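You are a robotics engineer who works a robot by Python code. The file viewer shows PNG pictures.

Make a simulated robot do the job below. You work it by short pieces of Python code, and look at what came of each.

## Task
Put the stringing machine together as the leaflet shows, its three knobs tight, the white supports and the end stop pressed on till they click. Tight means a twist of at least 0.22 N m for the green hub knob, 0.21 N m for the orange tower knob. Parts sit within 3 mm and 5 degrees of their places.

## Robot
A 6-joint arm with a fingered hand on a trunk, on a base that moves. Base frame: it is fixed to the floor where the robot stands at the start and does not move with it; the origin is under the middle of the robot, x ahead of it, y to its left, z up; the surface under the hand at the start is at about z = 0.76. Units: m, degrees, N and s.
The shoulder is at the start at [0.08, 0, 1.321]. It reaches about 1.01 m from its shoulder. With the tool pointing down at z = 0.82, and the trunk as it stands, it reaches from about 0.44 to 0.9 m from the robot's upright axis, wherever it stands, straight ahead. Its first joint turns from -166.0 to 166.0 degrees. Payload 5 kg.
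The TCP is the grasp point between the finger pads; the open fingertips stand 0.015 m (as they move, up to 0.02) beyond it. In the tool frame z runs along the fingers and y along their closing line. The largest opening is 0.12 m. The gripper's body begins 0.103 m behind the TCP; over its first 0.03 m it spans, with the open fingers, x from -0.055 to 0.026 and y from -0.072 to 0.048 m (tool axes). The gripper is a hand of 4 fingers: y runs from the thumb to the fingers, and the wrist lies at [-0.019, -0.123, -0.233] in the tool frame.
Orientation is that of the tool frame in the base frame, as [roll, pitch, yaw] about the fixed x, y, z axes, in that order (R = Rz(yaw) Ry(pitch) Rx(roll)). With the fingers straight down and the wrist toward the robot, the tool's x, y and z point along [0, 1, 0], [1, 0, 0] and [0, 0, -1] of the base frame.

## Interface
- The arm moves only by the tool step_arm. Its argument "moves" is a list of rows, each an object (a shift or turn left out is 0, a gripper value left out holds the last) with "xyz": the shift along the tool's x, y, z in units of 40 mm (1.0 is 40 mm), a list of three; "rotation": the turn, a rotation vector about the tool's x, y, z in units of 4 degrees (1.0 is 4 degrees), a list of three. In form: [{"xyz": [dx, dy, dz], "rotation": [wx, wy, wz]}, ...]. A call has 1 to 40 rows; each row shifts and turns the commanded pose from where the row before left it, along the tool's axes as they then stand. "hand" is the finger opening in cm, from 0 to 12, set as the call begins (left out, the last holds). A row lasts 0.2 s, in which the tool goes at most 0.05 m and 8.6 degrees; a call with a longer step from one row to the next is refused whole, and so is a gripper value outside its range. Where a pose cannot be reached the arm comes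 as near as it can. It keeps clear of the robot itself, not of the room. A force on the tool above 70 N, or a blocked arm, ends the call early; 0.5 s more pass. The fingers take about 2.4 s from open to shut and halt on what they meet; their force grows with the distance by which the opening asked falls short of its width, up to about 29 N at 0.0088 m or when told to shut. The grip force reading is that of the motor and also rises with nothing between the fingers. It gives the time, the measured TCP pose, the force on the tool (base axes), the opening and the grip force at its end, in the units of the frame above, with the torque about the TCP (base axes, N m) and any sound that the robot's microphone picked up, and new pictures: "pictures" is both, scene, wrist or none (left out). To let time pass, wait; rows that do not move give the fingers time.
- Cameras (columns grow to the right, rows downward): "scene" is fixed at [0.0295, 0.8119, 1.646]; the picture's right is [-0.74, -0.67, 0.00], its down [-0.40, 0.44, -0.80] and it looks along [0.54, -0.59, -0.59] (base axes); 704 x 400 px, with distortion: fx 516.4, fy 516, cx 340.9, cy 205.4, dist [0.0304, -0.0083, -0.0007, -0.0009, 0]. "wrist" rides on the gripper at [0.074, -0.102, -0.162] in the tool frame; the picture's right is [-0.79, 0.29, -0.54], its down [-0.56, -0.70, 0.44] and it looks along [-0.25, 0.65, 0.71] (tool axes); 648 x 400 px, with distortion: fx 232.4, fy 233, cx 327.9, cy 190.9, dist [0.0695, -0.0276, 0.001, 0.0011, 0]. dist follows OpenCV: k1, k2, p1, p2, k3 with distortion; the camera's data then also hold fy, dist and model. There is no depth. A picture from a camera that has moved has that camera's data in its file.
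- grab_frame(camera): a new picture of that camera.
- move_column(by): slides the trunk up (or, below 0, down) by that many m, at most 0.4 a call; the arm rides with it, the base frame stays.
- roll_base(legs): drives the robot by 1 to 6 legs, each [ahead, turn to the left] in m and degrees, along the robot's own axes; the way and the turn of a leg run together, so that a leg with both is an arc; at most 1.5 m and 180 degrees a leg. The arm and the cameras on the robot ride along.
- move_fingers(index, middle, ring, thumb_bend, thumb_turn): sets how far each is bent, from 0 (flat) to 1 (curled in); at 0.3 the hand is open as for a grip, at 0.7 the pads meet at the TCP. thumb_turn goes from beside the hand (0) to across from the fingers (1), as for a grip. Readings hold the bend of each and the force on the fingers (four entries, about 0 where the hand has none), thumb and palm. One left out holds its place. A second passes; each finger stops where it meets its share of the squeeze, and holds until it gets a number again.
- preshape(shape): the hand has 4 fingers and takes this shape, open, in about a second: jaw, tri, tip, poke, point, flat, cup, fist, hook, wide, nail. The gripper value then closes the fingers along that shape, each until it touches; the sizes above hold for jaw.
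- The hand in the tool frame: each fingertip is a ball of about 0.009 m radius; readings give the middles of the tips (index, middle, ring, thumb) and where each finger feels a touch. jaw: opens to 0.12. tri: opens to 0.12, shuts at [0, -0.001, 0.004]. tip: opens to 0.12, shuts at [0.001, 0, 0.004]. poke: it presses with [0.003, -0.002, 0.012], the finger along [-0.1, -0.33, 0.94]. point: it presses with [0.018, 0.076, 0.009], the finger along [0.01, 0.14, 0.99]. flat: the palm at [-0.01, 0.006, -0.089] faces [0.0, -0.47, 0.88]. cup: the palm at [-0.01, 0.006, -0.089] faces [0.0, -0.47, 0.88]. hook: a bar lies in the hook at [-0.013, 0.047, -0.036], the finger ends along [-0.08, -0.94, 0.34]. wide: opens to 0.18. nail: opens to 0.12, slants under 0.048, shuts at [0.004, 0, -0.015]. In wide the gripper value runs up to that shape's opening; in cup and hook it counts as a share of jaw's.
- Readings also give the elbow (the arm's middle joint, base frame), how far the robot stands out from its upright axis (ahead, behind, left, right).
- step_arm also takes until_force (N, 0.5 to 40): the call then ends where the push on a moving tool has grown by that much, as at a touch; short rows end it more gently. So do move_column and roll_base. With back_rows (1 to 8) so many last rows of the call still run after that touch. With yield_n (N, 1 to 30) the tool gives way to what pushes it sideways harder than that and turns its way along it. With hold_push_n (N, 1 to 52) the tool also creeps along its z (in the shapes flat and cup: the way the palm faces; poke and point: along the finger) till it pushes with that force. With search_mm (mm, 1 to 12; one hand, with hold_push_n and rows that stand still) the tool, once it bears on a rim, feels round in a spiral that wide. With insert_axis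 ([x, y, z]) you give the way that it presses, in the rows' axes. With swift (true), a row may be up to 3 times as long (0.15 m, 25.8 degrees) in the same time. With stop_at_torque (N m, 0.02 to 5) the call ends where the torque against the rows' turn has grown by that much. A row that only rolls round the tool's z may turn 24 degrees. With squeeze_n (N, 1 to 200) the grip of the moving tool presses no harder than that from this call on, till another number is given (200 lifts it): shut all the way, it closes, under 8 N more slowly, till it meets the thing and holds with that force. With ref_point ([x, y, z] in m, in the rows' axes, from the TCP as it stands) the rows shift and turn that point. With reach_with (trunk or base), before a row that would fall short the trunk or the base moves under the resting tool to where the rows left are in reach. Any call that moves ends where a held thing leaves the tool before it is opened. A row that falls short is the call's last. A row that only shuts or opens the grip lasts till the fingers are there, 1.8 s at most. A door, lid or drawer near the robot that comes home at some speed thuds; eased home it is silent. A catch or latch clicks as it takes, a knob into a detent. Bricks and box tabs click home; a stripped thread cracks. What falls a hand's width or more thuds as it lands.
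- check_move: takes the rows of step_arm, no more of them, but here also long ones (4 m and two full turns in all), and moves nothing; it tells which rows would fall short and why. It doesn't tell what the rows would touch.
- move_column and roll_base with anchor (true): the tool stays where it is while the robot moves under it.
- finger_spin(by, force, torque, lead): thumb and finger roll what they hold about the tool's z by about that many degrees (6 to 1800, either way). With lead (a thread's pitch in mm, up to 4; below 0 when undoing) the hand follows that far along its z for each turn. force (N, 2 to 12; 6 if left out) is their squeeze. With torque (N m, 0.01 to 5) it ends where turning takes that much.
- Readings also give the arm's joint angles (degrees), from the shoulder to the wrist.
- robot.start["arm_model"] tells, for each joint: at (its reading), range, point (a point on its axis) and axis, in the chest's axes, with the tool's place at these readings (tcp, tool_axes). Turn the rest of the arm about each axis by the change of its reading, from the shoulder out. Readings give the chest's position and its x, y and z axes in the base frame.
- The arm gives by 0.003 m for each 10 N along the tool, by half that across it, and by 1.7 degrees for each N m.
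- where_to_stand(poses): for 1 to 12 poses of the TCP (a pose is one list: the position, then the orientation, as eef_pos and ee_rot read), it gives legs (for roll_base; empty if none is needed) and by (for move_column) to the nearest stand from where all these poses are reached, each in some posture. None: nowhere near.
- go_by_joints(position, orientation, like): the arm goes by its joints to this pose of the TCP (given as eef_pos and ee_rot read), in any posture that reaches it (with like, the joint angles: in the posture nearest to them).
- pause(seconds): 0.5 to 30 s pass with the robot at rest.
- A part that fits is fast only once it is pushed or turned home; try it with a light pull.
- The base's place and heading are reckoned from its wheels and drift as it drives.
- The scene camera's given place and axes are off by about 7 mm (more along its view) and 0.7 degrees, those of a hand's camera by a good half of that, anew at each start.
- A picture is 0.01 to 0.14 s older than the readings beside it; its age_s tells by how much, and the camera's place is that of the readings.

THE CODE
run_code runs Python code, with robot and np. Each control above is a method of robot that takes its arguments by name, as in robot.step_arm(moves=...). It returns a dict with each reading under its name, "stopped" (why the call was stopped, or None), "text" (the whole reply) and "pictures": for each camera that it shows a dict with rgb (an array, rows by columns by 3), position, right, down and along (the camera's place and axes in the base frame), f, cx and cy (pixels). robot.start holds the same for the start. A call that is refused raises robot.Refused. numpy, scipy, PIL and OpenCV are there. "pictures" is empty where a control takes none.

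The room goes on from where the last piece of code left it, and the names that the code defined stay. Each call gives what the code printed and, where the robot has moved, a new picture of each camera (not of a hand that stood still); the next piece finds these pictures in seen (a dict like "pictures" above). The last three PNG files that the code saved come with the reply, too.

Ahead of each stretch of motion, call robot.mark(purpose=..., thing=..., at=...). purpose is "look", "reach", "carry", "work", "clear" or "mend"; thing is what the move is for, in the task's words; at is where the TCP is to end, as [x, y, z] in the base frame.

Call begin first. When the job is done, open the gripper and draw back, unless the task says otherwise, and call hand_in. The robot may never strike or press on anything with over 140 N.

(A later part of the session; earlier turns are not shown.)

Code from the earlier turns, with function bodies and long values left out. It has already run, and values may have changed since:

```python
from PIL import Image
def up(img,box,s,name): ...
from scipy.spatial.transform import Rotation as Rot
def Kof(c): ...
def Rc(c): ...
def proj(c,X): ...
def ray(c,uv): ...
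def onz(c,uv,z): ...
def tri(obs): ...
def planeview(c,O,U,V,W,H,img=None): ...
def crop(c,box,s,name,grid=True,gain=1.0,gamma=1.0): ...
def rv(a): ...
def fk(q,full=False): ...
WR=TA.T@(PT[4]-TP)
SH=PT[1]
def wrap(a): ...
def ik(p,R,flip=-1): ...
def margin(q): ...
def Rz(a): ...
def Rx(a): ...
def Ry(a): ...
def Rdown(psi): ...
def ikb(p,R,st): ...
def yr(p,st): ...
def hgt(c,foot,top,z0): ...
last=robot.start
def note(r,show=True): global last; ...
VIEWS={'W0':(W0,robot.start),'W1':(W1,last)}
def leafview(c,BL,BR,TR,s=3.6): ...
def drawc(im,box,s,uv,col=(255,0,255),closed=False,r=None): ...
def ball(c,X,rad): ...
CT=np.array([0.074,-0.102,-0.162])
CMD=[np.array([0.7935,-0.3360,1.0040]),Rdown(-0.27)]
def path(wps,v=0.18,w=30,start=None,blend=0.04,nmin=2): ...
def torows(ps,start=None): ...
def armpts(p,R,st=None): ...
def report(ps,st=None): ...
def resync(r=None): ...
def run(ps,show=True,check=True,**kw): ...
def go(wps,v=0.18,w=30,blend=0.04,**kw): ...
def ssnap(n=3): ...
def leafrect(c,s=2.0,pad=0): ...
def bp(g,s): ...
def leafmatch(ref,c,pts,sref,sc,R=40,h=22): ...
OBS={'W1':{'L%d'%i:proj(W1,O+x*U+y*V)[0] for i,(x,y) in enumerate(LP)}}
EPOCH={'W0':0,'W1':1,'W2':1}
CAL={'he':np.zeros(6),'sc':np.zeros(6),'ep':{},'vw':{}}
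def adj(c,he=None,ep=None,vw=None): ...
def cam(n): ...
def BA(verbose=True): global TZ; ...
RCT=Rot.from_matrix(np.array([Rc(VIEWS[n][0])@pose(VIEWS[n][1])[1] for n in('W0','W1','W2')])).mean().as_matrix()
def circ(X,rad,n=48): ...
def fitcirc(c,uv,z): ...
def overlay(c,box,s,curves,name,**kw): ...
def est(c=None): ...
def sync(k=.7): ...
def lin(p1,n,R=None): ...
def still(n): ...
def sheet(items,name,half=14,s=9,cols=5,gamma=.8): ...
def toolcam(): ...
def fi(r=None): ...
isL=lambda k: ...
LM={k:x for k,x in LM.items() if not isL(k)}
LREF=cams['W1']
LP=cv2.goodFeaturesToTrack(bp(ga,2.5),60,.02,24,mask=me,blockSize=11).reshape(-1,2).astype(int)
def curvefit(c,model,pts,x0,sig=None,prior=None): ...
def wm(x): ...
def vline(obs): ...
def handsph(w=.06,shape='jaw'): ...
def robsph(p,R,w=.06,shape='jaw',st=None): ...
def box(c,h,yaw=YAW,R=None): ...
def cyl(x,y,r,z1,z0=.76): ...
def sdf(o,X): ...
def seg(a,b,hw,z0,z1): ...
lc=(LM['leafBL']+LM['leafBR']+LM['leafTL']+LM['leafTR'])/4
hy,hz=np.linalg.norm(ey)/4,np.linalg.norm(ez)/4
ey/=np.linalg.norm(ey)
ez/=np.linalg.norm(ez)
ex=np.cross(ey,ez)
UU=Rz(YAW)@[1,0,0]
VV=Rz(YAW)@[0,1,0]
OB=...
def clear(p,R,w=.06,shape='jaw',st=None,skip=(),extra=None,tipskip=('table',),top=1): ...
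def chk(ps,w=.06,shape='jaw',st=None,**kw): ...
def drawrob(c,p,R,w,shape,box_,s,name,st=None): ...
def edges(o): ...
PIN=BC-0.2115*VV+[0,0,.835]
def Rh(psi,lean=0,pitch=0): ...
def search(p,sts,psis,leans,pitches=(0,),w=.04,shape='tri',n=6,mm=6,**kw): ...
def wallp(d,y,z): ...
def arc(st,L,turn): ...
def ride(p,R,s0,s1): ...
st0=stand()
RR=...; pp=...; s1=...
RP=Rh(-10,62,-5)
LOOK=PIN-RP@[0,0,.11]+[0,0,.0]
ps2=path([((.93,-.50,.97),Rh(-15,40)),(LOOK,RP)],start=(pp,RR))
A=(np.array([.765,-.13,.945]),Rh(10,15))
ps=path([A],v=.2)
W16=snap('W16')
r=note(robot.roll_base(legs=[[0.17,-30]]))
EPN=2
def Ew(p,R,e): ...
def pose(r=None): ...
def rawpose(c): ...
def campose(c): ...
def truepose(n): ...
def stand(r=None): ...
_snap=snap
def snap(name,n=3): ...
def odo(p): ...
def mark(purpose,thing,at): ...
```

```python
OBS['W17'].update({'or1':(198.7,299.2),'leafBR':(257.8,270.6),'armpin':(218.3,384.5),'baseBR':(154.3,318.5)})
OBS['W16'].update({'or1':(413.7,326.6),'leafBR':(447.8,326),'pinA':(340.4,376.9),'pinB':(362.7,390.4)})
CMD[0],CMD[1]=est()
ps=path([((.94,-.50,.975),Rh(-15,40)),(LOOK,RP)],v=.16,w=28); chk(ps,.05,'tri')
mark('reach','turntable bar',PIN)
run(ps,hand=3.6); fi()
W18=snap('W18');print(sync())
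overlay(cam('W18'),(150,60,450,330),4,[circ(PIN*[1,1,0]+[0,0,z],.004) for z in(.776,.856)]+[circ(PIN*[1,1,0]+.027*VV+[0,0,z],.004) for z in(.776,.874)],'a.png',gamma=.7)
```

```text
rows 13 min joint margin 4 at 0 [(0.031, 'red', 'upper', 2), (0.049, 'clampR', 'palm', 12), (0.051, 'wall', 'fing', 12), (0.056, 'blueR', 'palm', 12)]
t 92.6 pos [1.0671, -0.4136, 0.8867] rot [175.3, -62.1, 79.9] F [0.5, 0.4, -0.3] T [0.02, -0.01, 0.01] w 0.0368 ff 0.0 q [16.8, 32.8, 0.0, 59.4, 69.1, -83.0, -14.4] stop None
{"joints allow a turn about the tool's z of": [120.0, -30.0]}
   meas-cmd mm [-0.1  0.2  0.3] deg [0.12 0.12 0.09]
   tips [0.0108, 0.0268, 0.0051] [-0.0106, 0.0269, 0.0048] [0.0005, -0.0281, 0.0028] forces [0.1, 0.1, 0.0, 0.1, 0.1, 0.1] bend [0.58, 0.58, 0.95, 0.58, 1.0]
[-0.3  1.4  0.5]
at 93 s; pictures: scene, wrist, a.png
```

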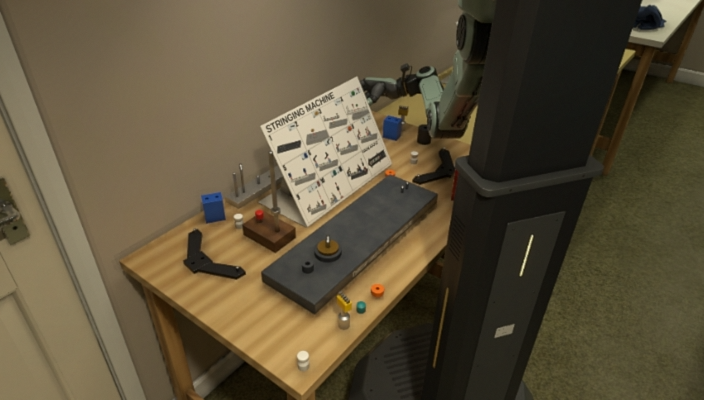

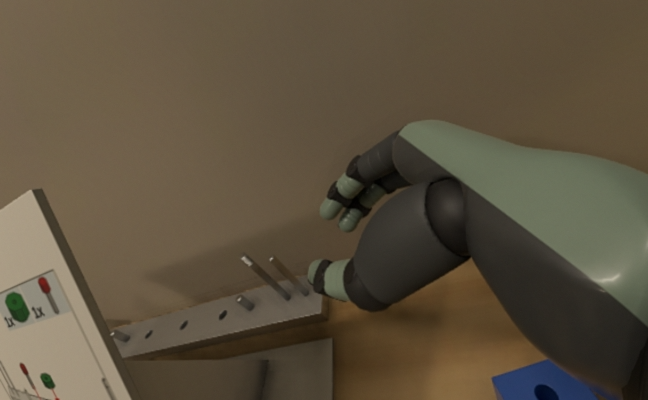

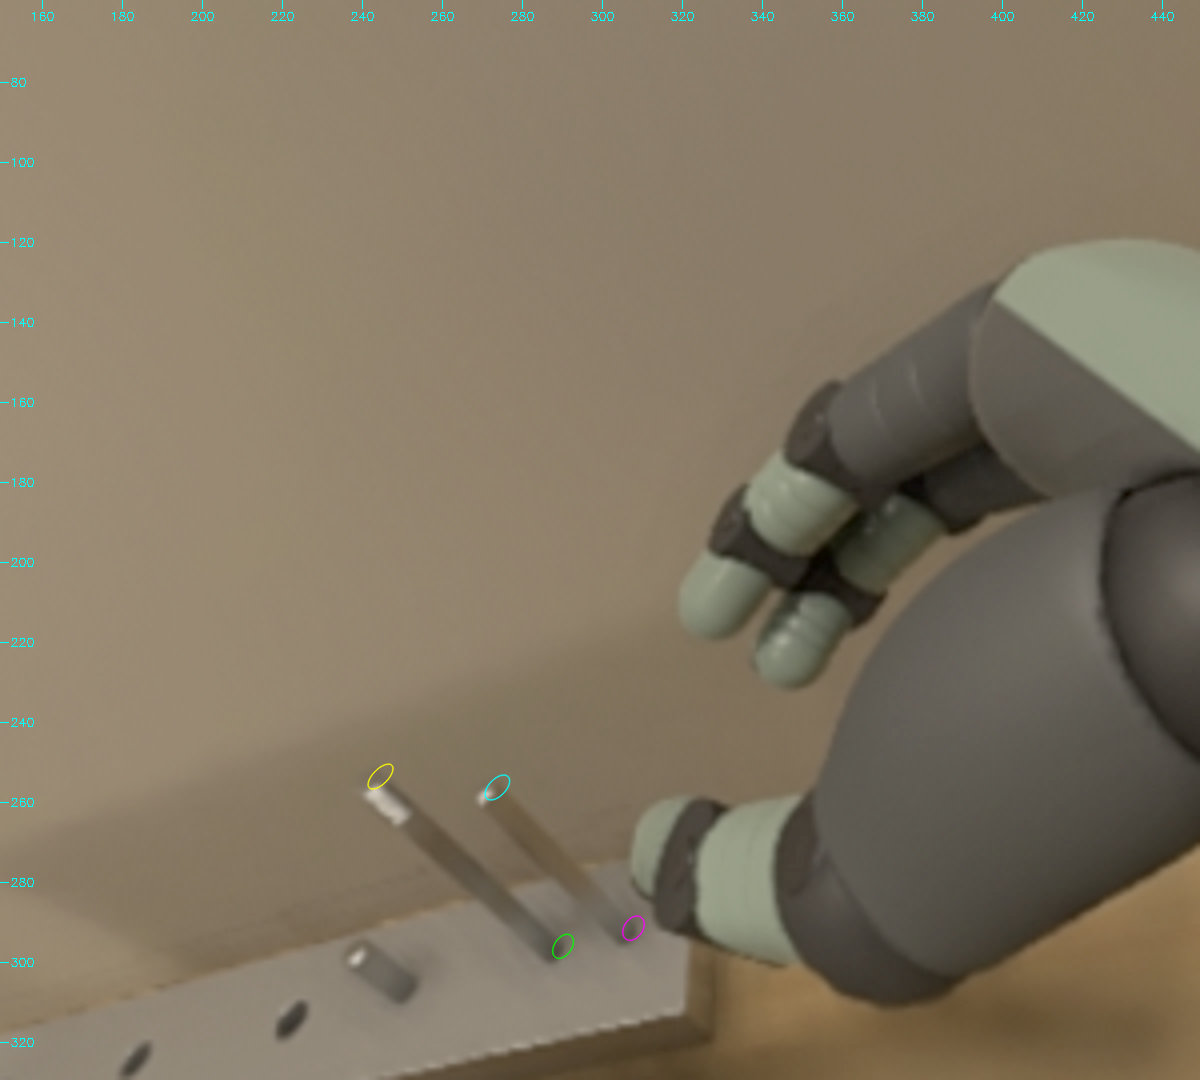

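```python
c=cam('W18')
crop(W18,(90,230,350,400),5,'a.png',gamma=.6)
crop(W18,(470,330,648,400),6,'b.png',gamma=.7)
```

```text
at 93 s; pictures: a.png, b.png
```

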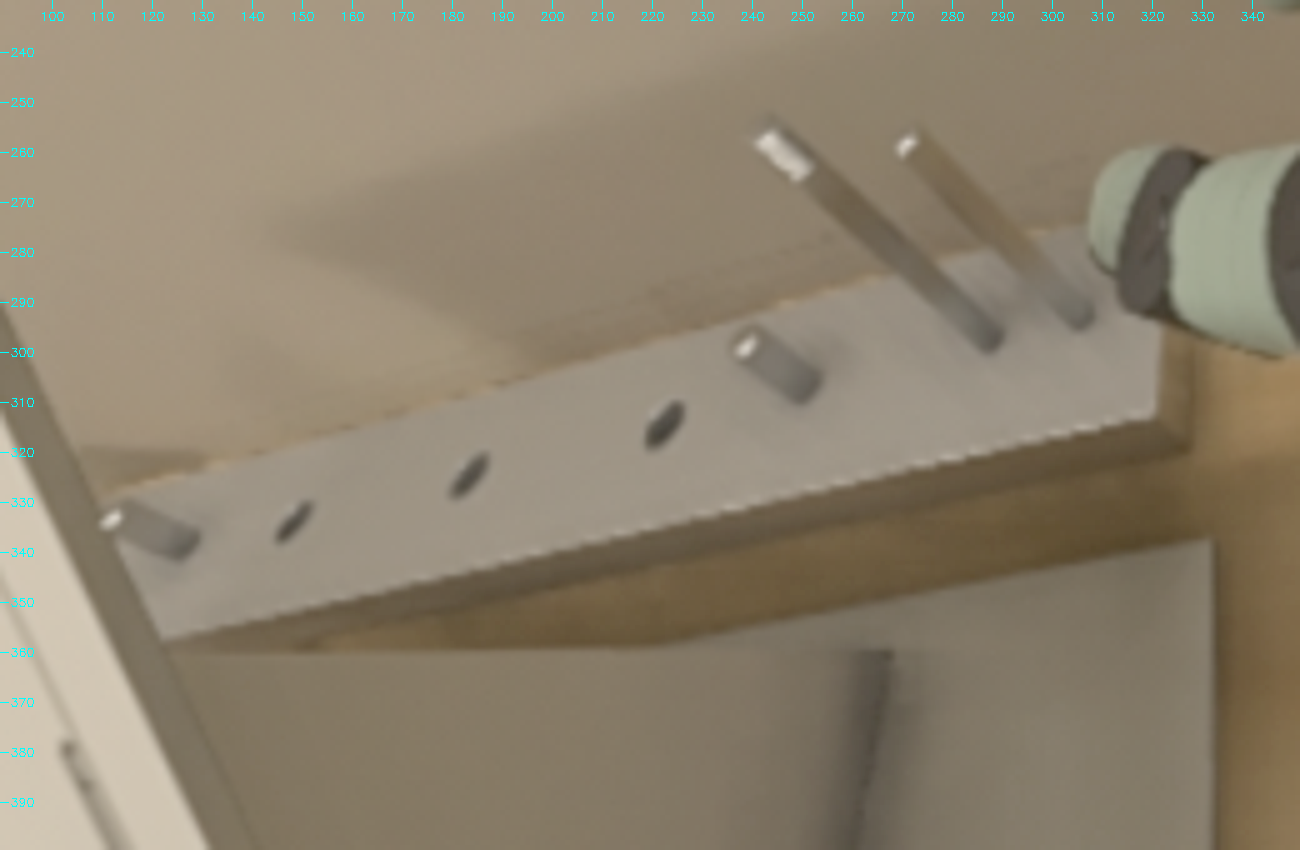

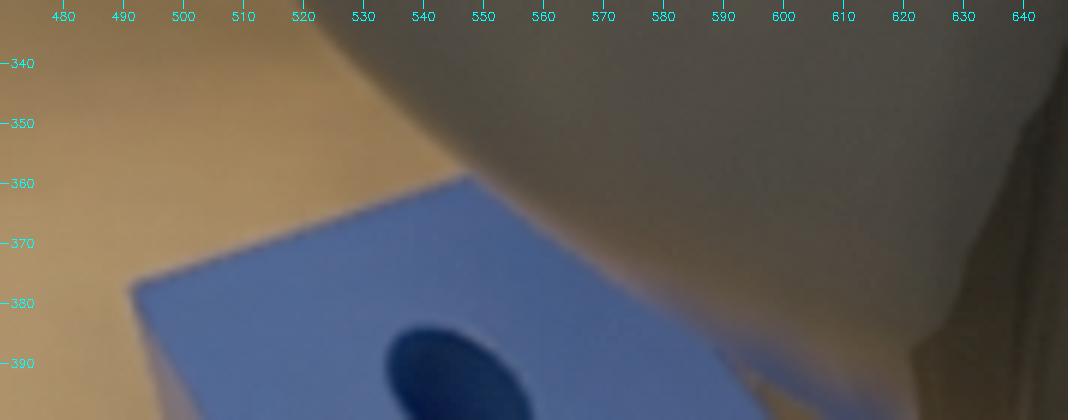

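```python
F={'outer':(305.3,292.4),'inner':(287.2,296.8),'short':(250.4,306.7),'lockR':(222.4,314.4),'centre':(183.4,324.7),'lockL':(148.3,334),'shortL':(125.7,338.6),'cornerF':(320.6,313),'edgeF':(122,357.7),'edgeB':(200,304.6),'edgeB2':(300,276)}
for z in(.776,):
    X={k:onz(c,v,z) for k,v in F.items()}
    for k in X: print(k,X[k],'along %.4f across %.4f'%((X[k]-X['centre'])@VV,(X[k]-X['centre'])@UU),'wall %.4f'%((np.array([1.171,-.394,0])-X[k])@UU))
print('thick',hgt(c,(327.6,319.8),(320.6,313),.76),'pins',hgt(c,F['outer'],(272,257.6),.776),hgt(c,F['inner'],(243,255.6),.776),hgt(c,F['short'],(239.3,298),.776))
print('foot',onz(c,[(332.3,337.3),(220,359),(332.5,399)],.764),'prop',onz(c,[(267.6,360),(261,399)],.764))
print('blueR',onz(c,[(491,377),(548,358.5),(598,399),(546,396)],.83))
```

```text
outer [ 1.097  -0.3168  0.776 ] along -0.2153 across 0.0002 wall 0.0688
inner [ 1.0955 -0.2888  0.776 ] along -0.1872 across 0.0005 wall 0.0684
short [ 1.0911 -0.2282  0.776 ] along -0.1264 across 0.0002 wall 0.0687
lockR [ 1.0874 -0.1783  0.776 ] along -0.0764 across -0.0002 wall 0.0691
centre [ 1.0825 -0.102   0.776 ] along 0.0000 across 0.0000 wall 0.0689
lockL [ 1.0774 -0.0256  0.776 ] along 0.0765 across -0.0000 wall 0.0689
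shortL [1.0759 0.0311 0.776 ] along 0.1333 across 0.0022 wall 0.0667
cornerF [ 1.0681 -0.3431  0.776 ] along -0.2396 across -0.0304 wall 0.0993
edgeF [1.0469 0.0057 0.776 ] along 0.1098 across -0.0284 wall 0.0973
edgeB [ 1.1106 -0.1168  0.776 ] along -0.0166 across 0.0270 wall 0.0419
edgeB2 [ 1.1229 -0.3032  0.776 ] along -0.2034 across 0.0270 wall 0.0419
thick (array([ 1.0671, -0.3445,  0.76  ]), np.float64(0.018), array([ 0.2, -0. ])) pins (array([ 1.097 , -0.3168,  0.776 ]), np.float64(0.079), array([-0.5,  0.4])) (array([ 1.0955, -0.2888,  0.776 ]), np.float64(0.0955), array([-0.4,  0.4])) (array([ 1.0911, -0.2282,  0.776 ]), np.float64(0.025), array([-0.2,  0.2]))
foot [[ 1.0465 -0.3543  0.764 ]
 [ 1.0362 -0.194   0.764 ]
 [ 0.996  -0.3582  0.764 ]] prop [[ 1.0304 -0.2714  0.764 ]
 [ 0.9967 -0.275   0.764 ]]
blueR [[ 0.9926 -0.4922  0.83  ]
 [ 1.0002 -0.5237  0.83  ]
 [ 0.9814 -0.5358  0.83  ]
 [ 0.9838 -0.5145  0.83  ]]
at 93 s; pictures: none, as the robot has not moved
```

```python
OB['prop']=box([.985,-.15,.80],[.04,.125,.04]); OB['prop2']=box([.965,-.15,.87],[.025,.125,.04]); OB['blueR']=box([.972,-.520,.795],[.026,.017,.035],14)
OB['leaflet']=box(lc+ex*.004,[.005,hy+.001,hz+.001],R=np.c_[ex,ey,ez])
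PIN=np.array([1.096,-.3175,.832]); G=PIN+RP@[0,0,.005]
pull=[(wallp(.078,-.40,.832),Rh(-10,52,-3)),(wallp(.093,-.50,.832),Rh(-14,38)),(wallp(.104,-.59,.832),Rh(-22,27)),(wallp(.112,-.677,.832),Rh(-30,20))]
pull=[(p+R@[0,0,.005],R) for p,R in pull]
psP=path(pull,v=.07,w=14,start=(G,RP)); chk(psP,.01,'tri')
W0_=np.array([1.171,-.394,0]); tail=PIN+.29*VV
for p,R in psP:
    pin=p-R@[0,0,.005]; d=tail-pin; d[2]=0; d/=np.linalg.norm(d); tail=pin+.29*d
    t=(-.354-pin[1])/d[1]; X=pin+t*d
    if 0<t<.452: worst=(W0_-X)@UU+.029
print('front edge at the foot corner',worst,'centre',pin+.214*d,(W0_-pin-.214*d)@UU,'yaw',np.degrees(np.arctan2(-d[0],d[1])))
ps=path([(G,RP)],v=.06); chk(ps,.036,'tri')
run(ps,until_force=4); fi()
W19=snap('W19');print(sync())
overlay(cam('W19'),(260,160,420,310),6,[circ([PIN[0],PIN[1],z],.004) for z in(.778,.832,.857)],'a.png',gamma=.7)
```

```text
rows 29 min joint margin 14 at 28 [(0.013, 'leaflet', 'cam', 0), (0.026, 'blueR', 'palm', 4), (0.026, 'clampR', 'thumb', 20), (0.029, 'wall', 'fing', 0)]
front edge at the foot corner 0.11501148727542893 centre [ 1.0806 -0.463   0.832 ] 0.09478334446272675 yaw -0.8145277102658265
rows 13 min joint margin 32 at 0 [(0.011, 'leaflet', 'cam', 12), (0.022, 'wall', 'fing', 12), (0.032, 'blueR', 'palm', 7), (0.049, 'clampR', 'palm', 0)]
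t 98.0 pos [1.0929, -0.3127, 0.8279] rot [175.5, -62.0, 79.5] F [-0.1, 0.1, -0.3] T [0.0, -0.02, -0.01] w 0.0368 ff 0.0 q [7.7, 24.9, 0.0, 62.8, 69.2, -72.7, -15.3] stop None
{"joints allow a turn about the tool's z of": [120.0, -30.0]}
   meas-cmd mm [-0.1  0.1 -1.8] deg [ 0.04  0.23 -0.13]
   tips [0.0108, 0.0268, 0.0051] [-0.0106, 0.0269, 0.0048] [0.0005, -0.0281, 0.0028] forces [0.0, 0.1, 0.1, 0.0, 0.0, 0.1] bend [0.58, 0.58, 0.95, 0.58, 1.0]
[ 0.  -0.3 -1.7]
at 98 s; pictures: scene, wrist, a.png
```

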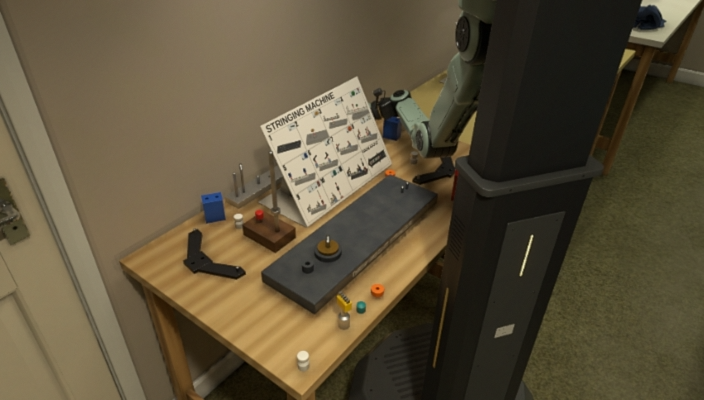

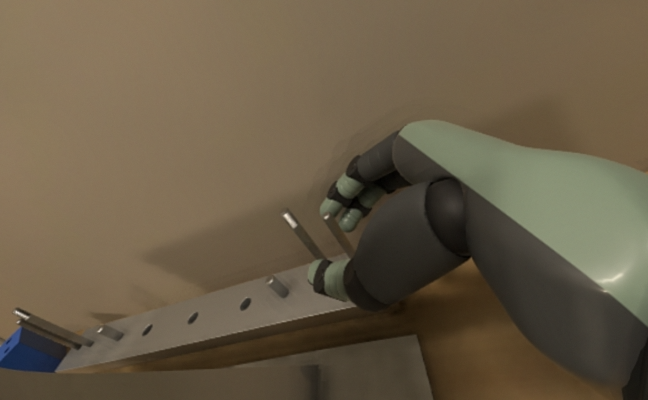

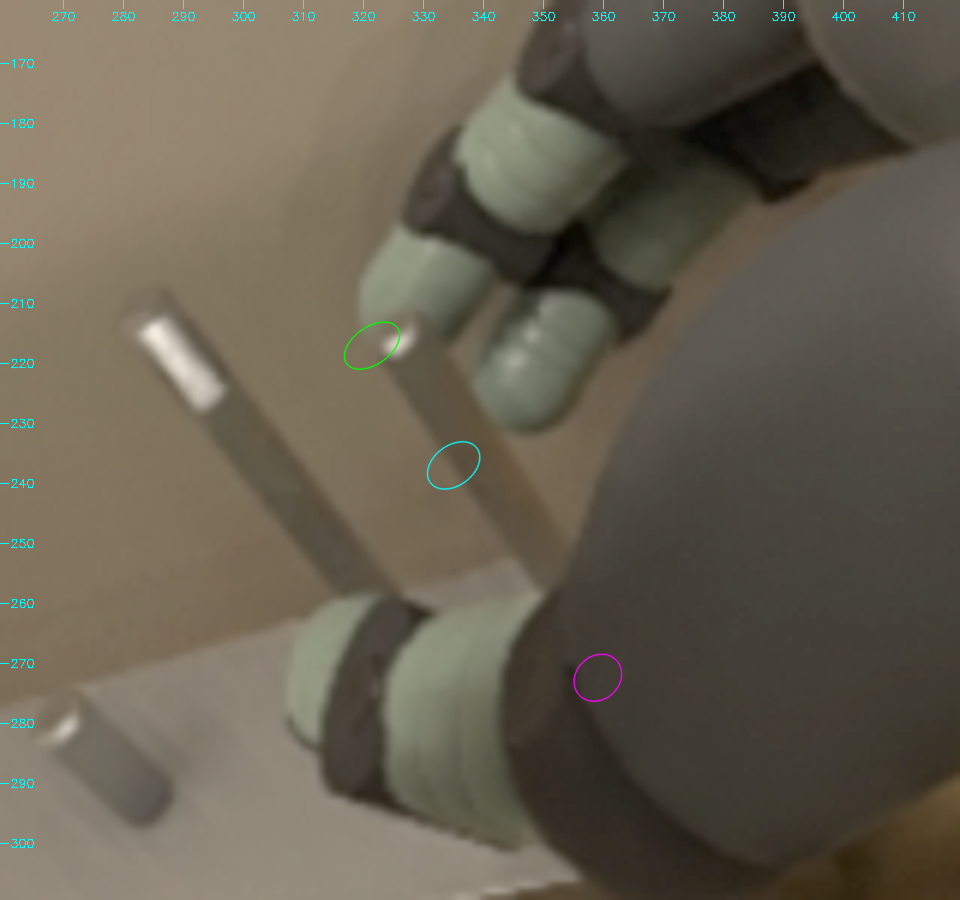

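```python
c8,c9=cam('W18'),cam('W19')
for a,b in[((272,257.6),(325.7,215.5)),((243,255.6),(283.5,211.3)),((239.3,298),(269.5,279.5)),((222.4,314.4),(245.3,303.8)),((183.4,324.7),(193.3,318))]: print(tri([(c8,a),(c9,b)]))
print(onz(c9,(325.7,215.5),.857),onz(c9,(283.5,211.3),.873),CMD[0])
```

```text
(array([ 1.0916, -0.3236,  0.8612]), [array([0. , 0.1]), array([-0.1, -0.1])])
(array([ 1.0891, -0.298 ,  0.8784]), [array([-0., -0.]), array([0.1, 0. ])])
(array([ 1.0847, -0.2399,  0.811 ]), [array([0., 0.]), array([-0., -0.])])
(array([ 1.076 , -0.202 ,  0.7947]), [array([0.1, 0.4]), array([-0.2, -0.6])])
(array([ 1.0621, -0.1572,  0.811 ]), [array([0.3, 0.6]), array([-0.4, -0.8])])
[ 1.0964 -0.3211  0.857 ] [ 1.0966 -0.2924  0.873 ] [ 1.0972 -0.3134  0.8285]
at 98 s; pictures: none, as the robot has not moved
```

```python
run(lin(CMD[0]+[-.0008,-.003,.002],2)+[(CMD[0]+[-.0008,-.003,.002],CMD[1])]*3,hand=0,squeeze_n=20); fi()
```

```text
t 99.4 pos [1.0921, -0.3159, 0.8318] rot [175.5, -62.0, 79.5] F [1.2, -0.4, 0.7] T [0.03, 0.04, 0.03] w 0.0022 ff 0.0 q [7.9, 25.0, 0.0, 63.1, 69.1, -73.1, -15.1] stop None
{'mean force': [-0.03, 0.2, 0.39], 'touch': [None, [-0.013, 0.003, 0.0013], None, None], "joints allow a turn about the tool's z of": [120.0, -30.0]}
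   meas-cmd mm [-0.1  0.1  1.3] deg [ 0.02  0.09 -0.04]
   tips [0.0119, 0.008, 0.0041] [-0.0118, 0.0095, 0.0051] [0.0013, -0.0129, 0.0038] forces [0.0, 0.5, 0.0, 0.1, 0.0, 0.0] bend [0.69, 0.69, 0.95, 0.68, 1.0]
at 99 s; pictures: scene, wrist
```

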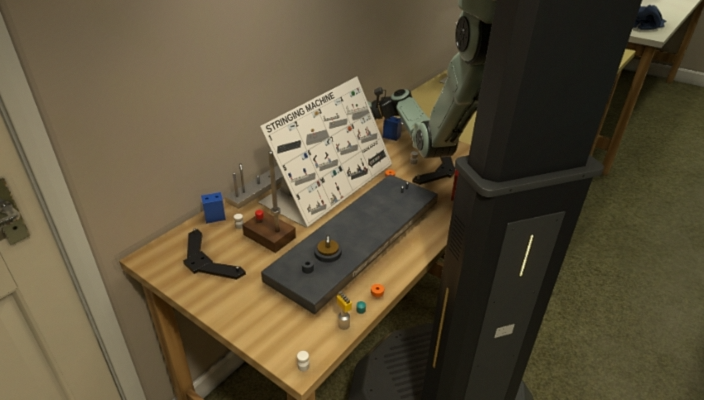

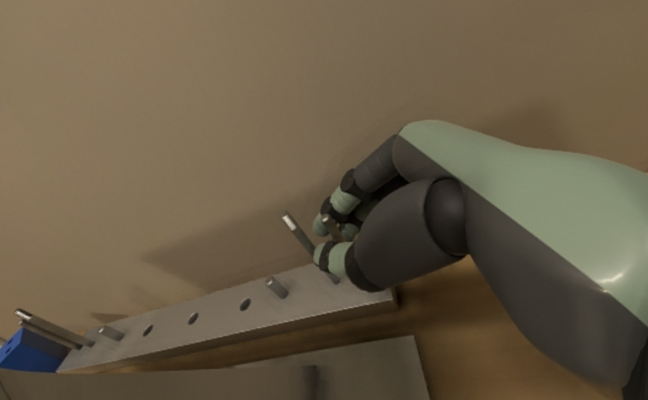

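```python
run(still(3),hand=0,squeeze_n=20); fi()
crop(snap('tmp'),(280,170,400,300),7,'a.png',gamma=.7);
```

```text
t 100.5 pos [1.0935, -0.3136, 0.8325] rot [175.2, -62.1, 80.1] F [1.3, 3.3, 1.7] T [0.04, 0.05, 0.14] w 0.0 ff 19.7 q [7.8, 25.2, 0.0, 62.8, 69.3, -73.3, -15.2] stop None
{'mean force': [0.97, 1.43, 0.22], 'touch': [[0.0106, 0.0046, -0.0138], [-0.0151, 0.0013, 0.001], None, [0.0003, -0.0073, 0.0023]], "joints allow a turn about the tool's z of": [120.0, -30.0]}
   meas-cmd mm [1.3 2.4 2. ] deg [ 0.09 -0.07  0.29]
   tips [0.01, 0.0038, 0.005] [-0.0141, 0.0058, 0.0047] [-0.0016, -0.0074, 0.0032] forces [7.6, 9.3, 0.0, 0.1, 19.3, 0.1] bend [0.71, 0.7, 0.99, 0.71, 1.0]
at 100 s; pictures: scene, wrist, a.png
```

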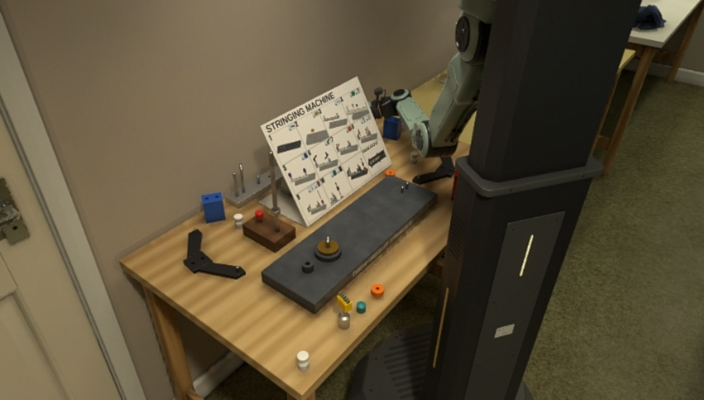

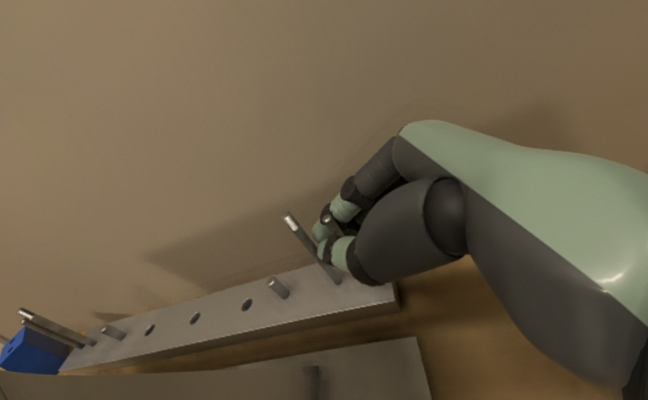

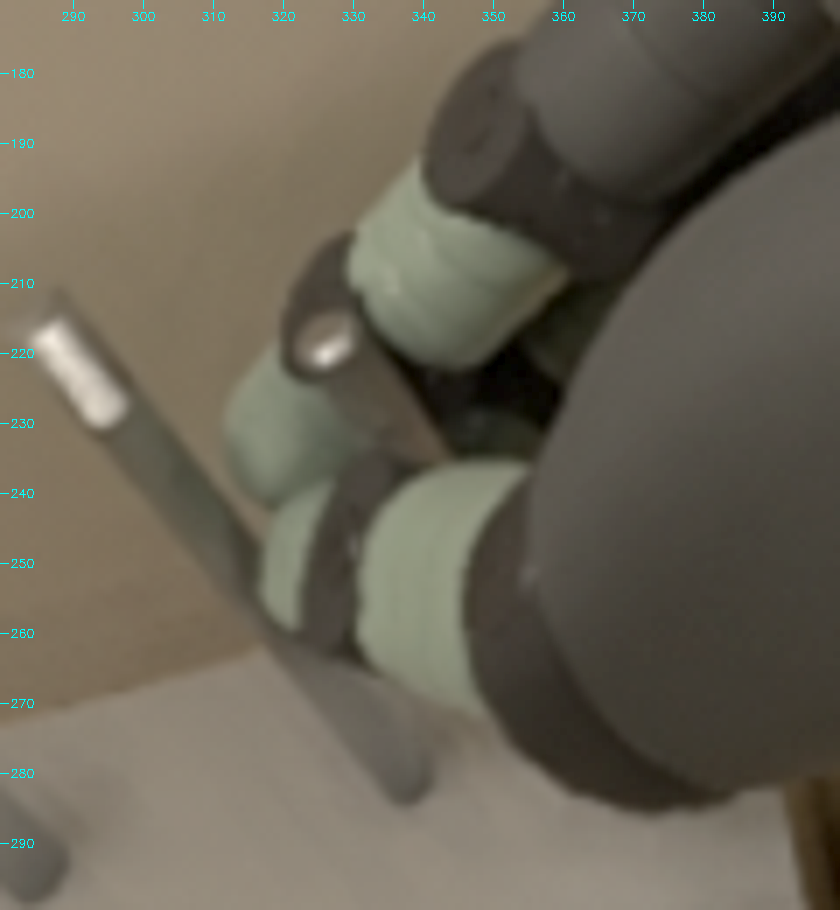

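```python
pull=[(wallp(.078,-.40,.834),Rh(-10,53,-3)),(wallp(.092,-.50,.834),Rh(-14,40)),(wallp(.103,-.59,.834),Rh(-22,29)),(wallp(.111,-.68,.834),Rh(-30,22))]
pull=[(p+R@[0,0,.007],R) for p,R in pull]
mark('work','turntable bar',pull[-1][0])
run(path(pull[:1],v=.06,w=14)); fi()
W20=snap('W20')
```

```text
t 102.8 pos [1.0898, -0.3925, 0.8299] rot [176.4, -53.4, 80.8] F [-0.5, 5.9, 0.6] T [0.09, -0.08, 0.05] w 0.0 ff 19.6 q [12.5, 33.7, 0.0, 53.5, 62.9, -77.0, -22.3] stop None
{'touch': [[0.0097, 0.0027, -0.0186], [-0.0126, 0.0009, 0.0016], None, None], "joints allow a turn about the tool's z of": [110.0, -20.0]}
   meas-cmd mm [-0.6  1.6  0.1] deg [ 0.33 -0.42  0.25]
   tips [0.011, 0.0022, 0.004] [-0.0118, 0.0059, 0.0047] [-0.0003, -0.0066, 0.002] forces [0.8, 10.4, 0.1, 0.1, 0.0, 0.0] bend [0.71, 0.71, 1.0, 0.71, 1.0]
at 103 s; pictures: scene, wrist
```

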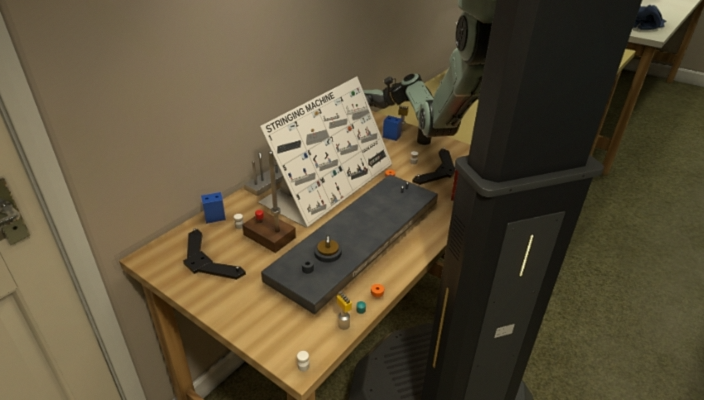

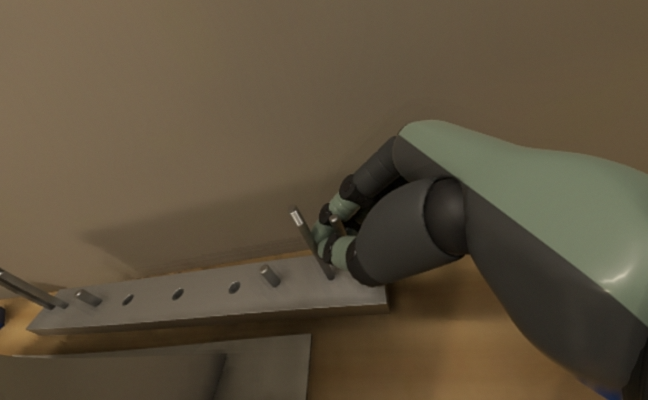

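```python
ps=path(pull[1:],v=.07,w=14); chk(ps,.01,'tri')
run(ps); fi()
W21=snap('W21')
```

```text
rows 23 min joint margin -99 at 20 [(0.027, 'clampR', 'thumb', 13), (0.032, 'blueR', 'palm', 0), (0.034, 'wall', 'fing', 0), (0.098, 'table', 'curl', 17)]
would fall short: row 22 (row 22: the arm is stretched; short by 0.009 m and 1.0 degrees; the last pose is in reach with the trunk moved by -0.05 m; with reach_with the robot looks for a place from which the rows are in reach)
fingertips at the last pose, as now bent (base frame): [[1.085, -0.668, 0.829], [1.078, -0.687, 0.82], [1.043, -0.727, 0.888], [1.072, -0.673, 0.827]]
Traceback (most recent call last):
  File "code69", line 3, in <module>
    run(ps); fi()
    ~~~^^^^
  File "code11", line 46, in run
    if 'every row is in reach' not in c['text']: print(c['text']); raise RuntimeError('reach')
                                                                   ^^^^^^^^^^^^^^^^^^^^^^^^^^^
RuntimeError: reach
at 103 s; pictures: scene, wrist
```

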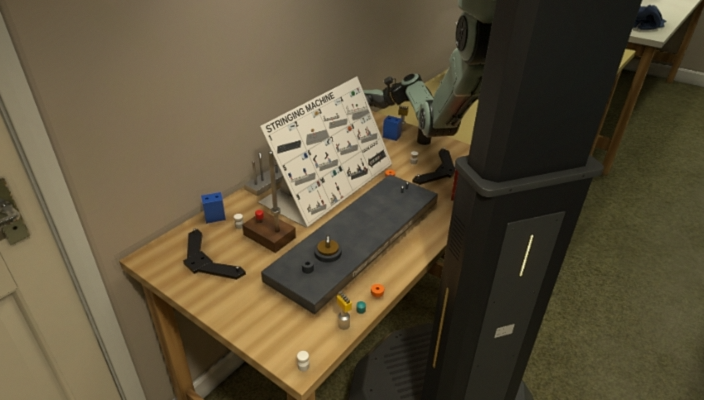

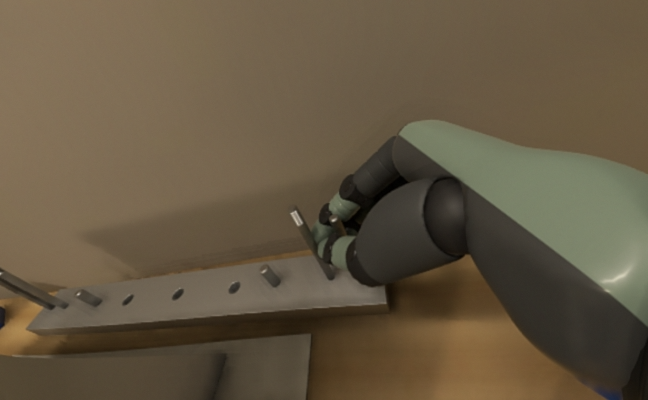

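```python
pl=[(wallp(.092,-.50,.834),Rh(-16,41)),(wallp(.103,-.59,.834),Rh(-30,30)),(wallp(.111,-.68,.834),Rh(-44,23))]
pl=[(p+R@[0,0,.007],R) for p,R in pl]
ps=path(pl,v=.07,w=14); chk(ps,.01,'tri')
run(ps); fi()
W21=snap('W21')
```

```text
rows 23 min joint margin 38 at 22 [(0.025, 'clampR', 'thumb', 14), (0.032, 'blueR', 'palm', 0), (0.034, 'wall', 'fing', 0), (0.11, 'table', 'curl', 19)]
t 107.8 pos [1.0768, -0.6765, 0.826] rot [179.8, -23.1, 46.4] F [-1.3, 5.5, -1.1] T [-0.04, -0.09, -0.02] w 0.0 ff 20.4 q [20.1, 48.1, 0.0, 40.8, 27.9, -54.8, -8.2] stop None
{'touch': [None, None, None, [0.0, -0.0134, -0.0209]], "joints allow a turn about the tool's z of": [60.0, -10.0]}
   meas-cmd mm [-0.1  1.1 -1.6] deg [-0.06 -0.2   0.25]
   tips [0.0117, 0.0008, 0.0041] [-0.012, 0.0049, 0.0036] [-0.0021, -0.0059, 0.0024] forces [0.0, 0.1, 0.0, 0.0, 4.8, 0.1] bend [0.71, 0.71, 1.0, 0.71, 1.0]
at 108 s; pictures: scene, wrist
```

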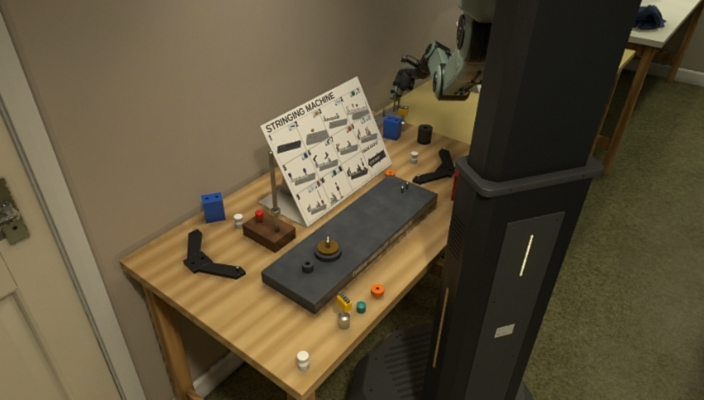

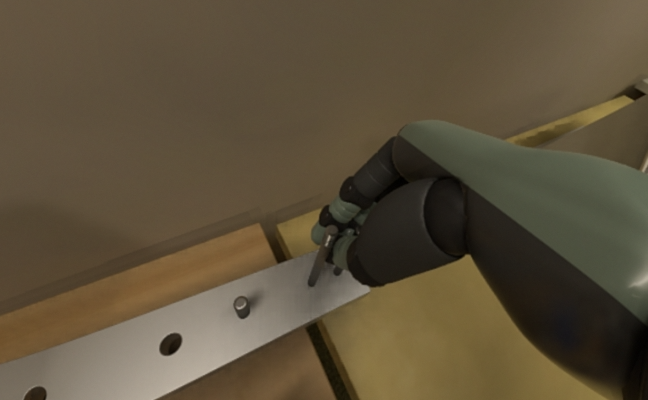

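```python
c=cam('W21'); crop(W21,(10,210,390,400),3.6,'a.png',gamma=.7)
for k,v in{'lockR':(171,343.6),'centre':(35.5,394),'short':(242.5,313),'inner':(312,283),'cornerF':(370,291),'edgeF':(157,399),'edgeB':(0,365),'edgeB2':(270,267),'tblcorner':(259,223)}.items():
    X=onz(c,v,.778 if k!='tblcorner' else .76); print(k,X,'wall %.4f'%((W0_-X)@UU))
```

```text
lockR [ 1.0709 -0.546   0.778 ] wall 0.1100
centre [ 1.0753 -0.4708  0.778 ] wall 0.1006
short [ 1.0692 -0.5954  0.778 ] wall 0.1149
inner [ 1.0676 -0.6575  0.778 ] wall 0.1206
cornerF [ 1.039  -0.7058  0.778 ] wall 0.1524
edgeF [ 1.0427 -0.5357  0.778 ] wall 0.1375
edgeB [ 1.1006 -0.4482  0.778 ] wall 0.0738
edgeB2 [ 1.0968 -0.6269  0.778 ] wall 0.0895
tblcorner [ 1.1569 -0.6332  0.76  ] wall 0.0300
at 108 s; pictures: a.png
```

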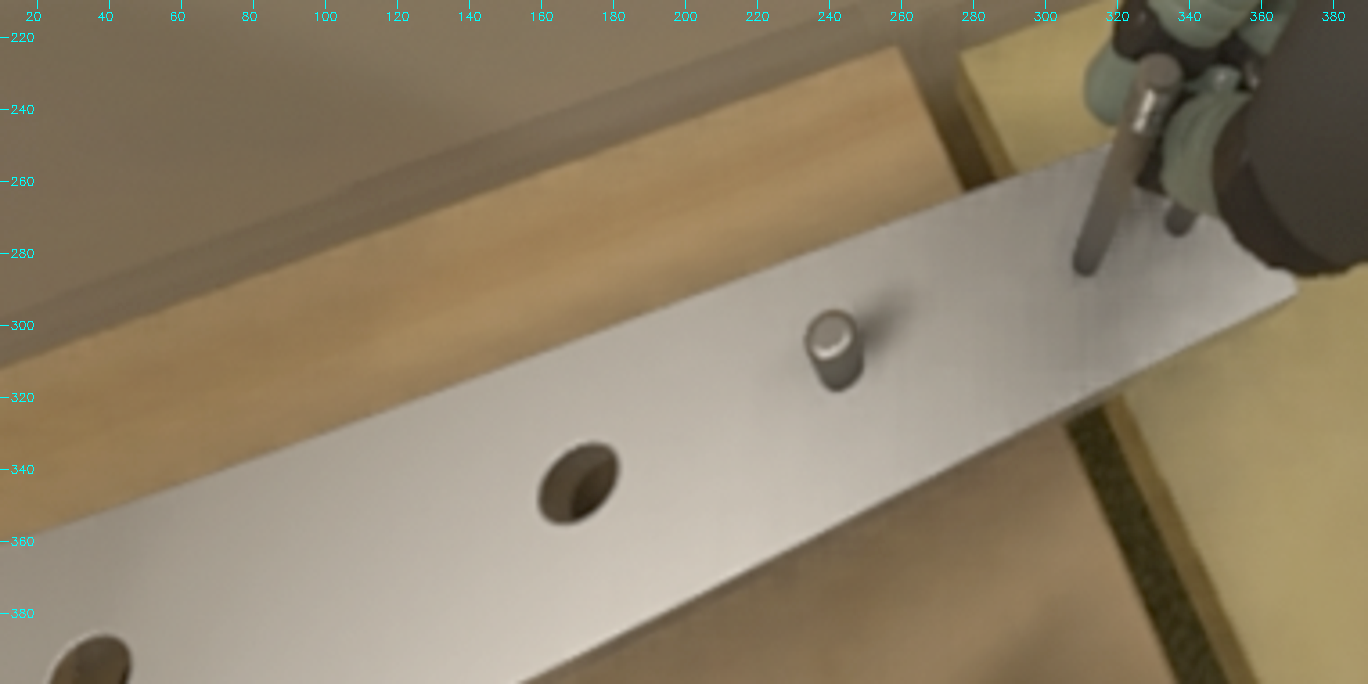

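```python
BC=np.array([1.0745,-.471,.778]); BY=-2.0; bv=Rz(BY)@[0,1,0]
def barobs(C,yaw,zt):
    v=Rz(yaw)@[0,1,0]; o={'bar':box([C[0],C[1],zt-.009],[.028,.238,.009],yaw)}
    for s,n in((1,'L'),(-1,'R')):
        for d,h,r_,m in((.214,.079,.004,'o'),(.186,.096,.004,'i'),(.126,.025,.006,'s')):
            X=C+s*d*v; o['b'+m+n]=cyl(X[0],X[1],r_,zt+h,zt)
    return o
OB.update(barobs(BC,BY,.778))
CMD[0],CMD[1]=est()
up_=CMD[0]+[0.002,-.004,.072]
ps1=still(2)+path([(up_,Rh(-40,18))],v=.1)
chk(ps1,.024,'tri',skip=('boR',))
Rb=Rh(BY); 
ps2=path([((1.07,-.56,.905),Rh(-15,8)),((BC[0],BC[1]-.006,.87),Rh(BY,2)),((BC[0],BC[1]-.001,.815),Rb)],start=ps1[-1],v=.13); chk(ps2,.07,'tri')
print(clear([BC[0],BC[1],.776],Rb,.07,'tri',top=4,skip=('bar',)))
mark('clear','turntable bar',up_); run(ps1,hand=2.4)
mark('reach','turntable bar',[BC[0],BC[1],.776]); run(ps2,hand=7.0); fi()
W22=snap('W22');print(sync())
overlay(cam('W22'),(120,150,440,400),4,edges(OB['bar'])[:1]+[circ(BC,.0065),circ(BC+.075*bv,.0065)],'a.png',gamma=.7)
```

```text
rows 9 min joint margin 38 at 0 [(-0.01, 'biR', 'tip', 0), (0.03, 'bar', 'tip', 0), (0.051, 'bsR', 'tip', 0), (0.064, 'wall', 'fing', 7)]
rows 13 min joint margin 31 at 7 [(0.007, 'leaflet', 'cam', 12), (0.016, 'biR', 'tip', 0), (0.026, 'bar', 'tip', 12), (0.028, 'blueR', 'thumb', 12)]
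([(0.005, 'leaflet', 'cam'), (0.019, 'blueR', 'thumb'), (0.028, 'wall', 'fing'), (0.057, 'table', 'curl')], 44.56262317293516)
t 111.8 pos [1.0792, -0.681, 0.9013] rot [-179.9, -17.8, 49.8] F [1.0, 0.2, -1.4] T [0.01, -0.01, -0.01] w 0.024 ff 0.1 q [19.3, 50.4, 0.0, 50.5, 21.7, -66.5, -5.9] stop None
{"joints allow a turn about the tool's z of": [60.0, -30.0]}
   meas-cmd mm [-0.  -0.7  3.6] deg [-0.09  0.2  -0.24]
t 114.9 pos [1.0713, -0.4706, 0.8162] rot [179.9, -0.2, 88.0] F [0.4, -0.2, -0.2] T [0.01, 0.01, 0.0] w 0.0673 ff 0.0 q [5.5, 29.2, 0.0, 78.2, 20.4, -76.3, -33.1] stop None
{"joints allow a turn about the tool's z of": [130.0, -60.0]}
   meas-cmd mm [0.8 1.  1.2] deg [ 0.2  -0.11 -0.07]
   tips [0.0118, 0.0435, 0.0051] [-0.011, 0.0444, 0.0046] [0.0006, -0.0452, 0.0031] forces [0.1, 0.1, 0.0, 0.1, 0.0, 0.1] bend [0.47, 0.47, 0.95, 0.49, 1.0]
[0.8 0.7 1.5]
at 115 s; pictures: scene, wrist, a.png
```

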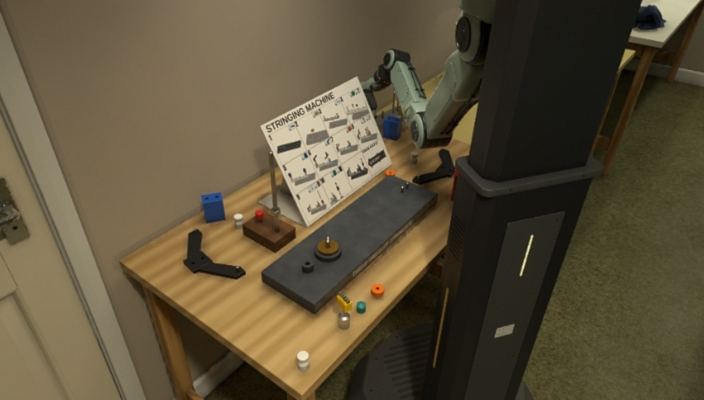

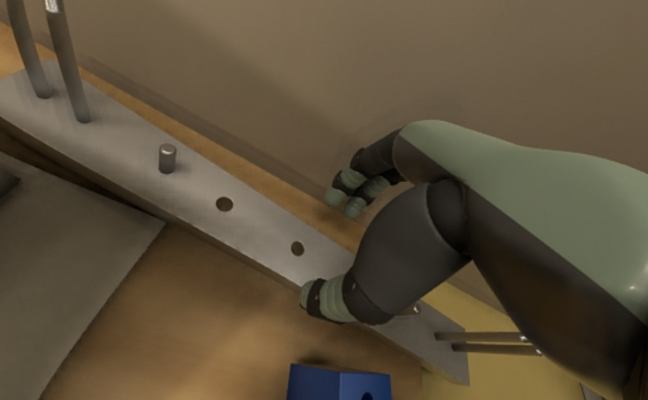

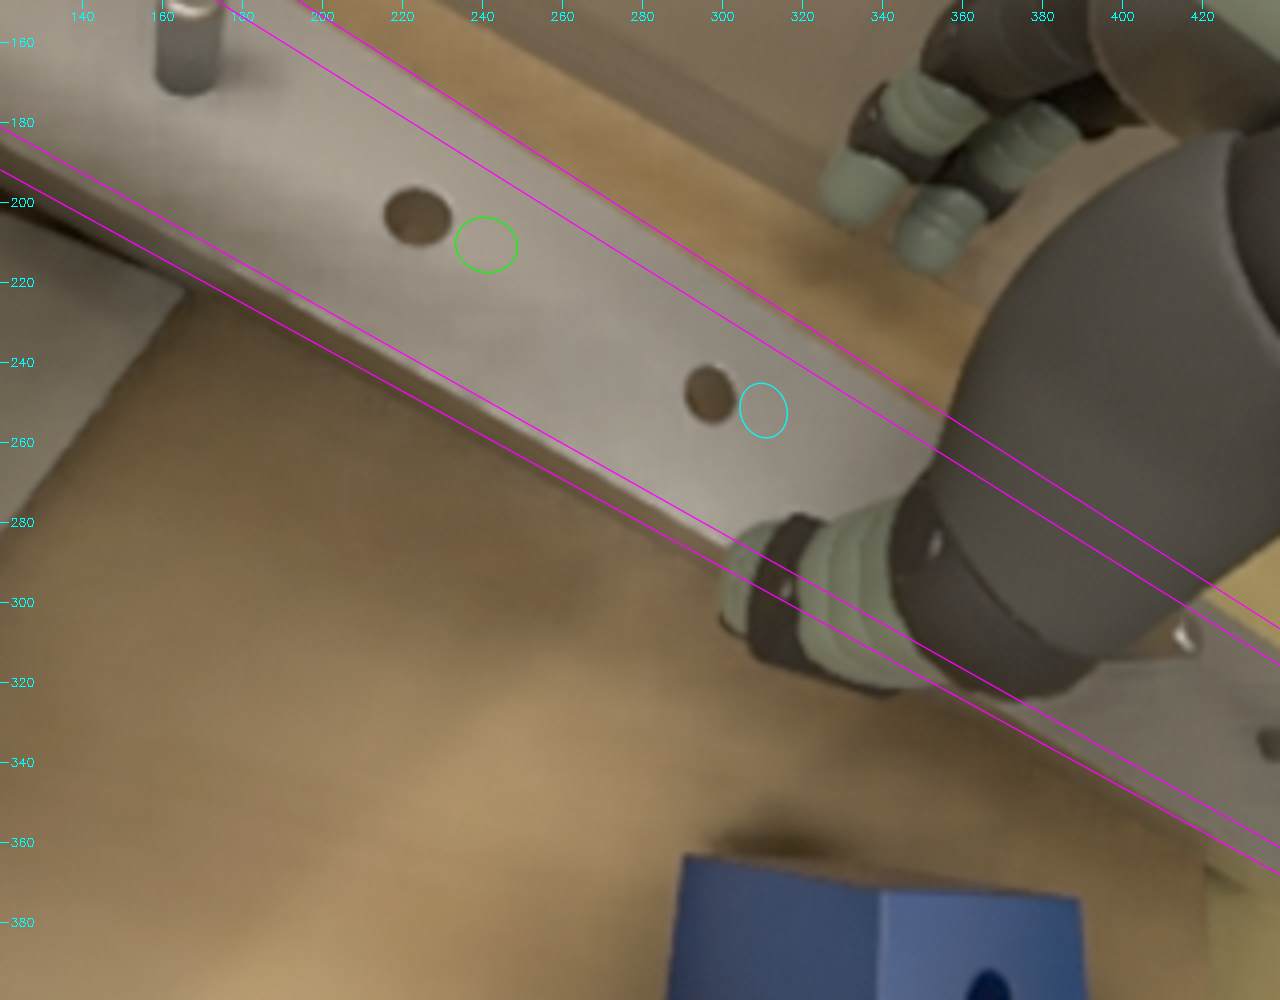

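```python
c=cam('W22')
Xc=onz(c,(296.8,248.2),.778); Xl=onz(c,(223.8,203.6),.778); Xs=onz(c,(166.3,167),.778); Xo=onz(c,(43.5,92),.778); Xr=onz(c,(438,335.5),.778); print(Xc,Xl,Xs,Xo,Xr)
d=Xo-Xr; BY=np.degrees(np.arctan2(-d[0],d[1])); print(BY,np.linalg.norm(Xl-Xc),np.linalg.norm(Xo-Xc))
bv=Rz(BY)@[0,1,0]; bu=Rz(BY)@[1,0,0]
print('edges',[(onz(c,v,.778)-Xc)@bu for v in((200,153),(340,243.5),(130,188.5),(290,280.5))],'foot',onz(c,(165.5,222),.764))
BC=Xc; OB.update(barobs(BC,BY,.778))
for le in(0,4,6,8): print(le,clear([BC[0],BC[1],.776],Rh(BY,le),.07,'tri',top=2,skip=('bar',)))
```

```text
[ 1.0712 -0.4566  0.778 ] [ 1.0751 -0.3809  0.778 ] [ 1.0793 -0.33    0.778 ] [ 1.0838 -0.2416  0.778 ] [ 1.0634 -0.6478  0.778 ]
-2.8737918699442733 0.0758549385045245 0.2154261959378761
edges [np.float64(0.029608283804920872), np.float64(0.030417169824303196), np.float64(-0.026468725823314256), np.float64(-0.02830822455240182)] foot [ 1.0457 -0.3537  0.764 ]
0 ([(-0.011, 'leaflet', 'cam'), (0.03, 'blueR', 'thumb')], 44.079820762141736)
4 ([(0.001, 'leaflet', 'cam'), (0.026, 'blueR', 'thumb')], 42.93037011228327)
6 ([(0.007, 'leaflet', 'cam'), (0.025, 'blueR', 'thumb')], 42.40683489356478)
8 ([(0.013, 'leaflet', 'cam'), (0.023, 'blueR', 'thumb')], 41.917361233486886)
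at 115 s; pictures: none, as the robot has not moved
```

```python
Rb=Rh(BY,6); T=np.array([BC[0]+.001,BC[1]-.0012,.787])
ps=path([(T,Rb)],v=.05); chk(ps,.068,'tri'); run(ps)
r=run(lin(T-[0,0,.014],5),until_force=3); fi()
CMD[0],CMD[1]=est(); print(CMD[0])
```

```text
rows 6 min joint margin 39 at 0 [(0.004, 'bar', 'tip', 5), (0.007, 'leaflet', 'cam', 0), (0.027, 'blueR', 'thumb', 4), (0.029, 'wall', 'fing', 0)]
t 116.3 pos [1.0694, -0.4582, 0.7882] rot [-179.8, -5.8, 87.3] F [0.3, 0.0, 0.4] T [0.02, 0.01, 0.02] w 0.0673 ff 0.0 q [6.4, 28.9, 0.0, 73.5, 24.7, -74.4, -32.9] stop None
{"joints allow a turn about the tool's z of": [130.0, -50.0]}
   meas-cmd mm [ 1.3 -0.8  1.2] deg [-0.19  0.21  0.12]
t 117.7 pos [1.0688, -0.4585, 0.7772] rot [180.0, -5.6, 87.4] F [1.2, -0.9, 2.2] T [-0.03, -0.13, 0.02] w 0.0677 ff 0.0 q [6.5, 28.6, 0.0, 72.0, 25.0, -72.5, -33.9] stop None
{'touch': [None, [-0.0173, 0.0423, 0.0154], None, None], "joints allow a turn about the tool's z of": [130.0, -50.0]}
   meas-cmd mm [ 0.7 -1.1  4.2] deg [-0.4   0.02  0.2 ]
   tips [0.0118, 0.0435, 0.0051] [-0.011, 0.0444, 0.0046] [0.0006, -0.0452, 0.0031] forces [0.1, 2.6, 0.0, 0.0, 0.0, 0.0] bend [0.47, 0.47, 0.95, 0.49, 1.0]
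[ 1.0733 -0.4593  0.7765]
at 118 s; pictures: scene, wrist
```

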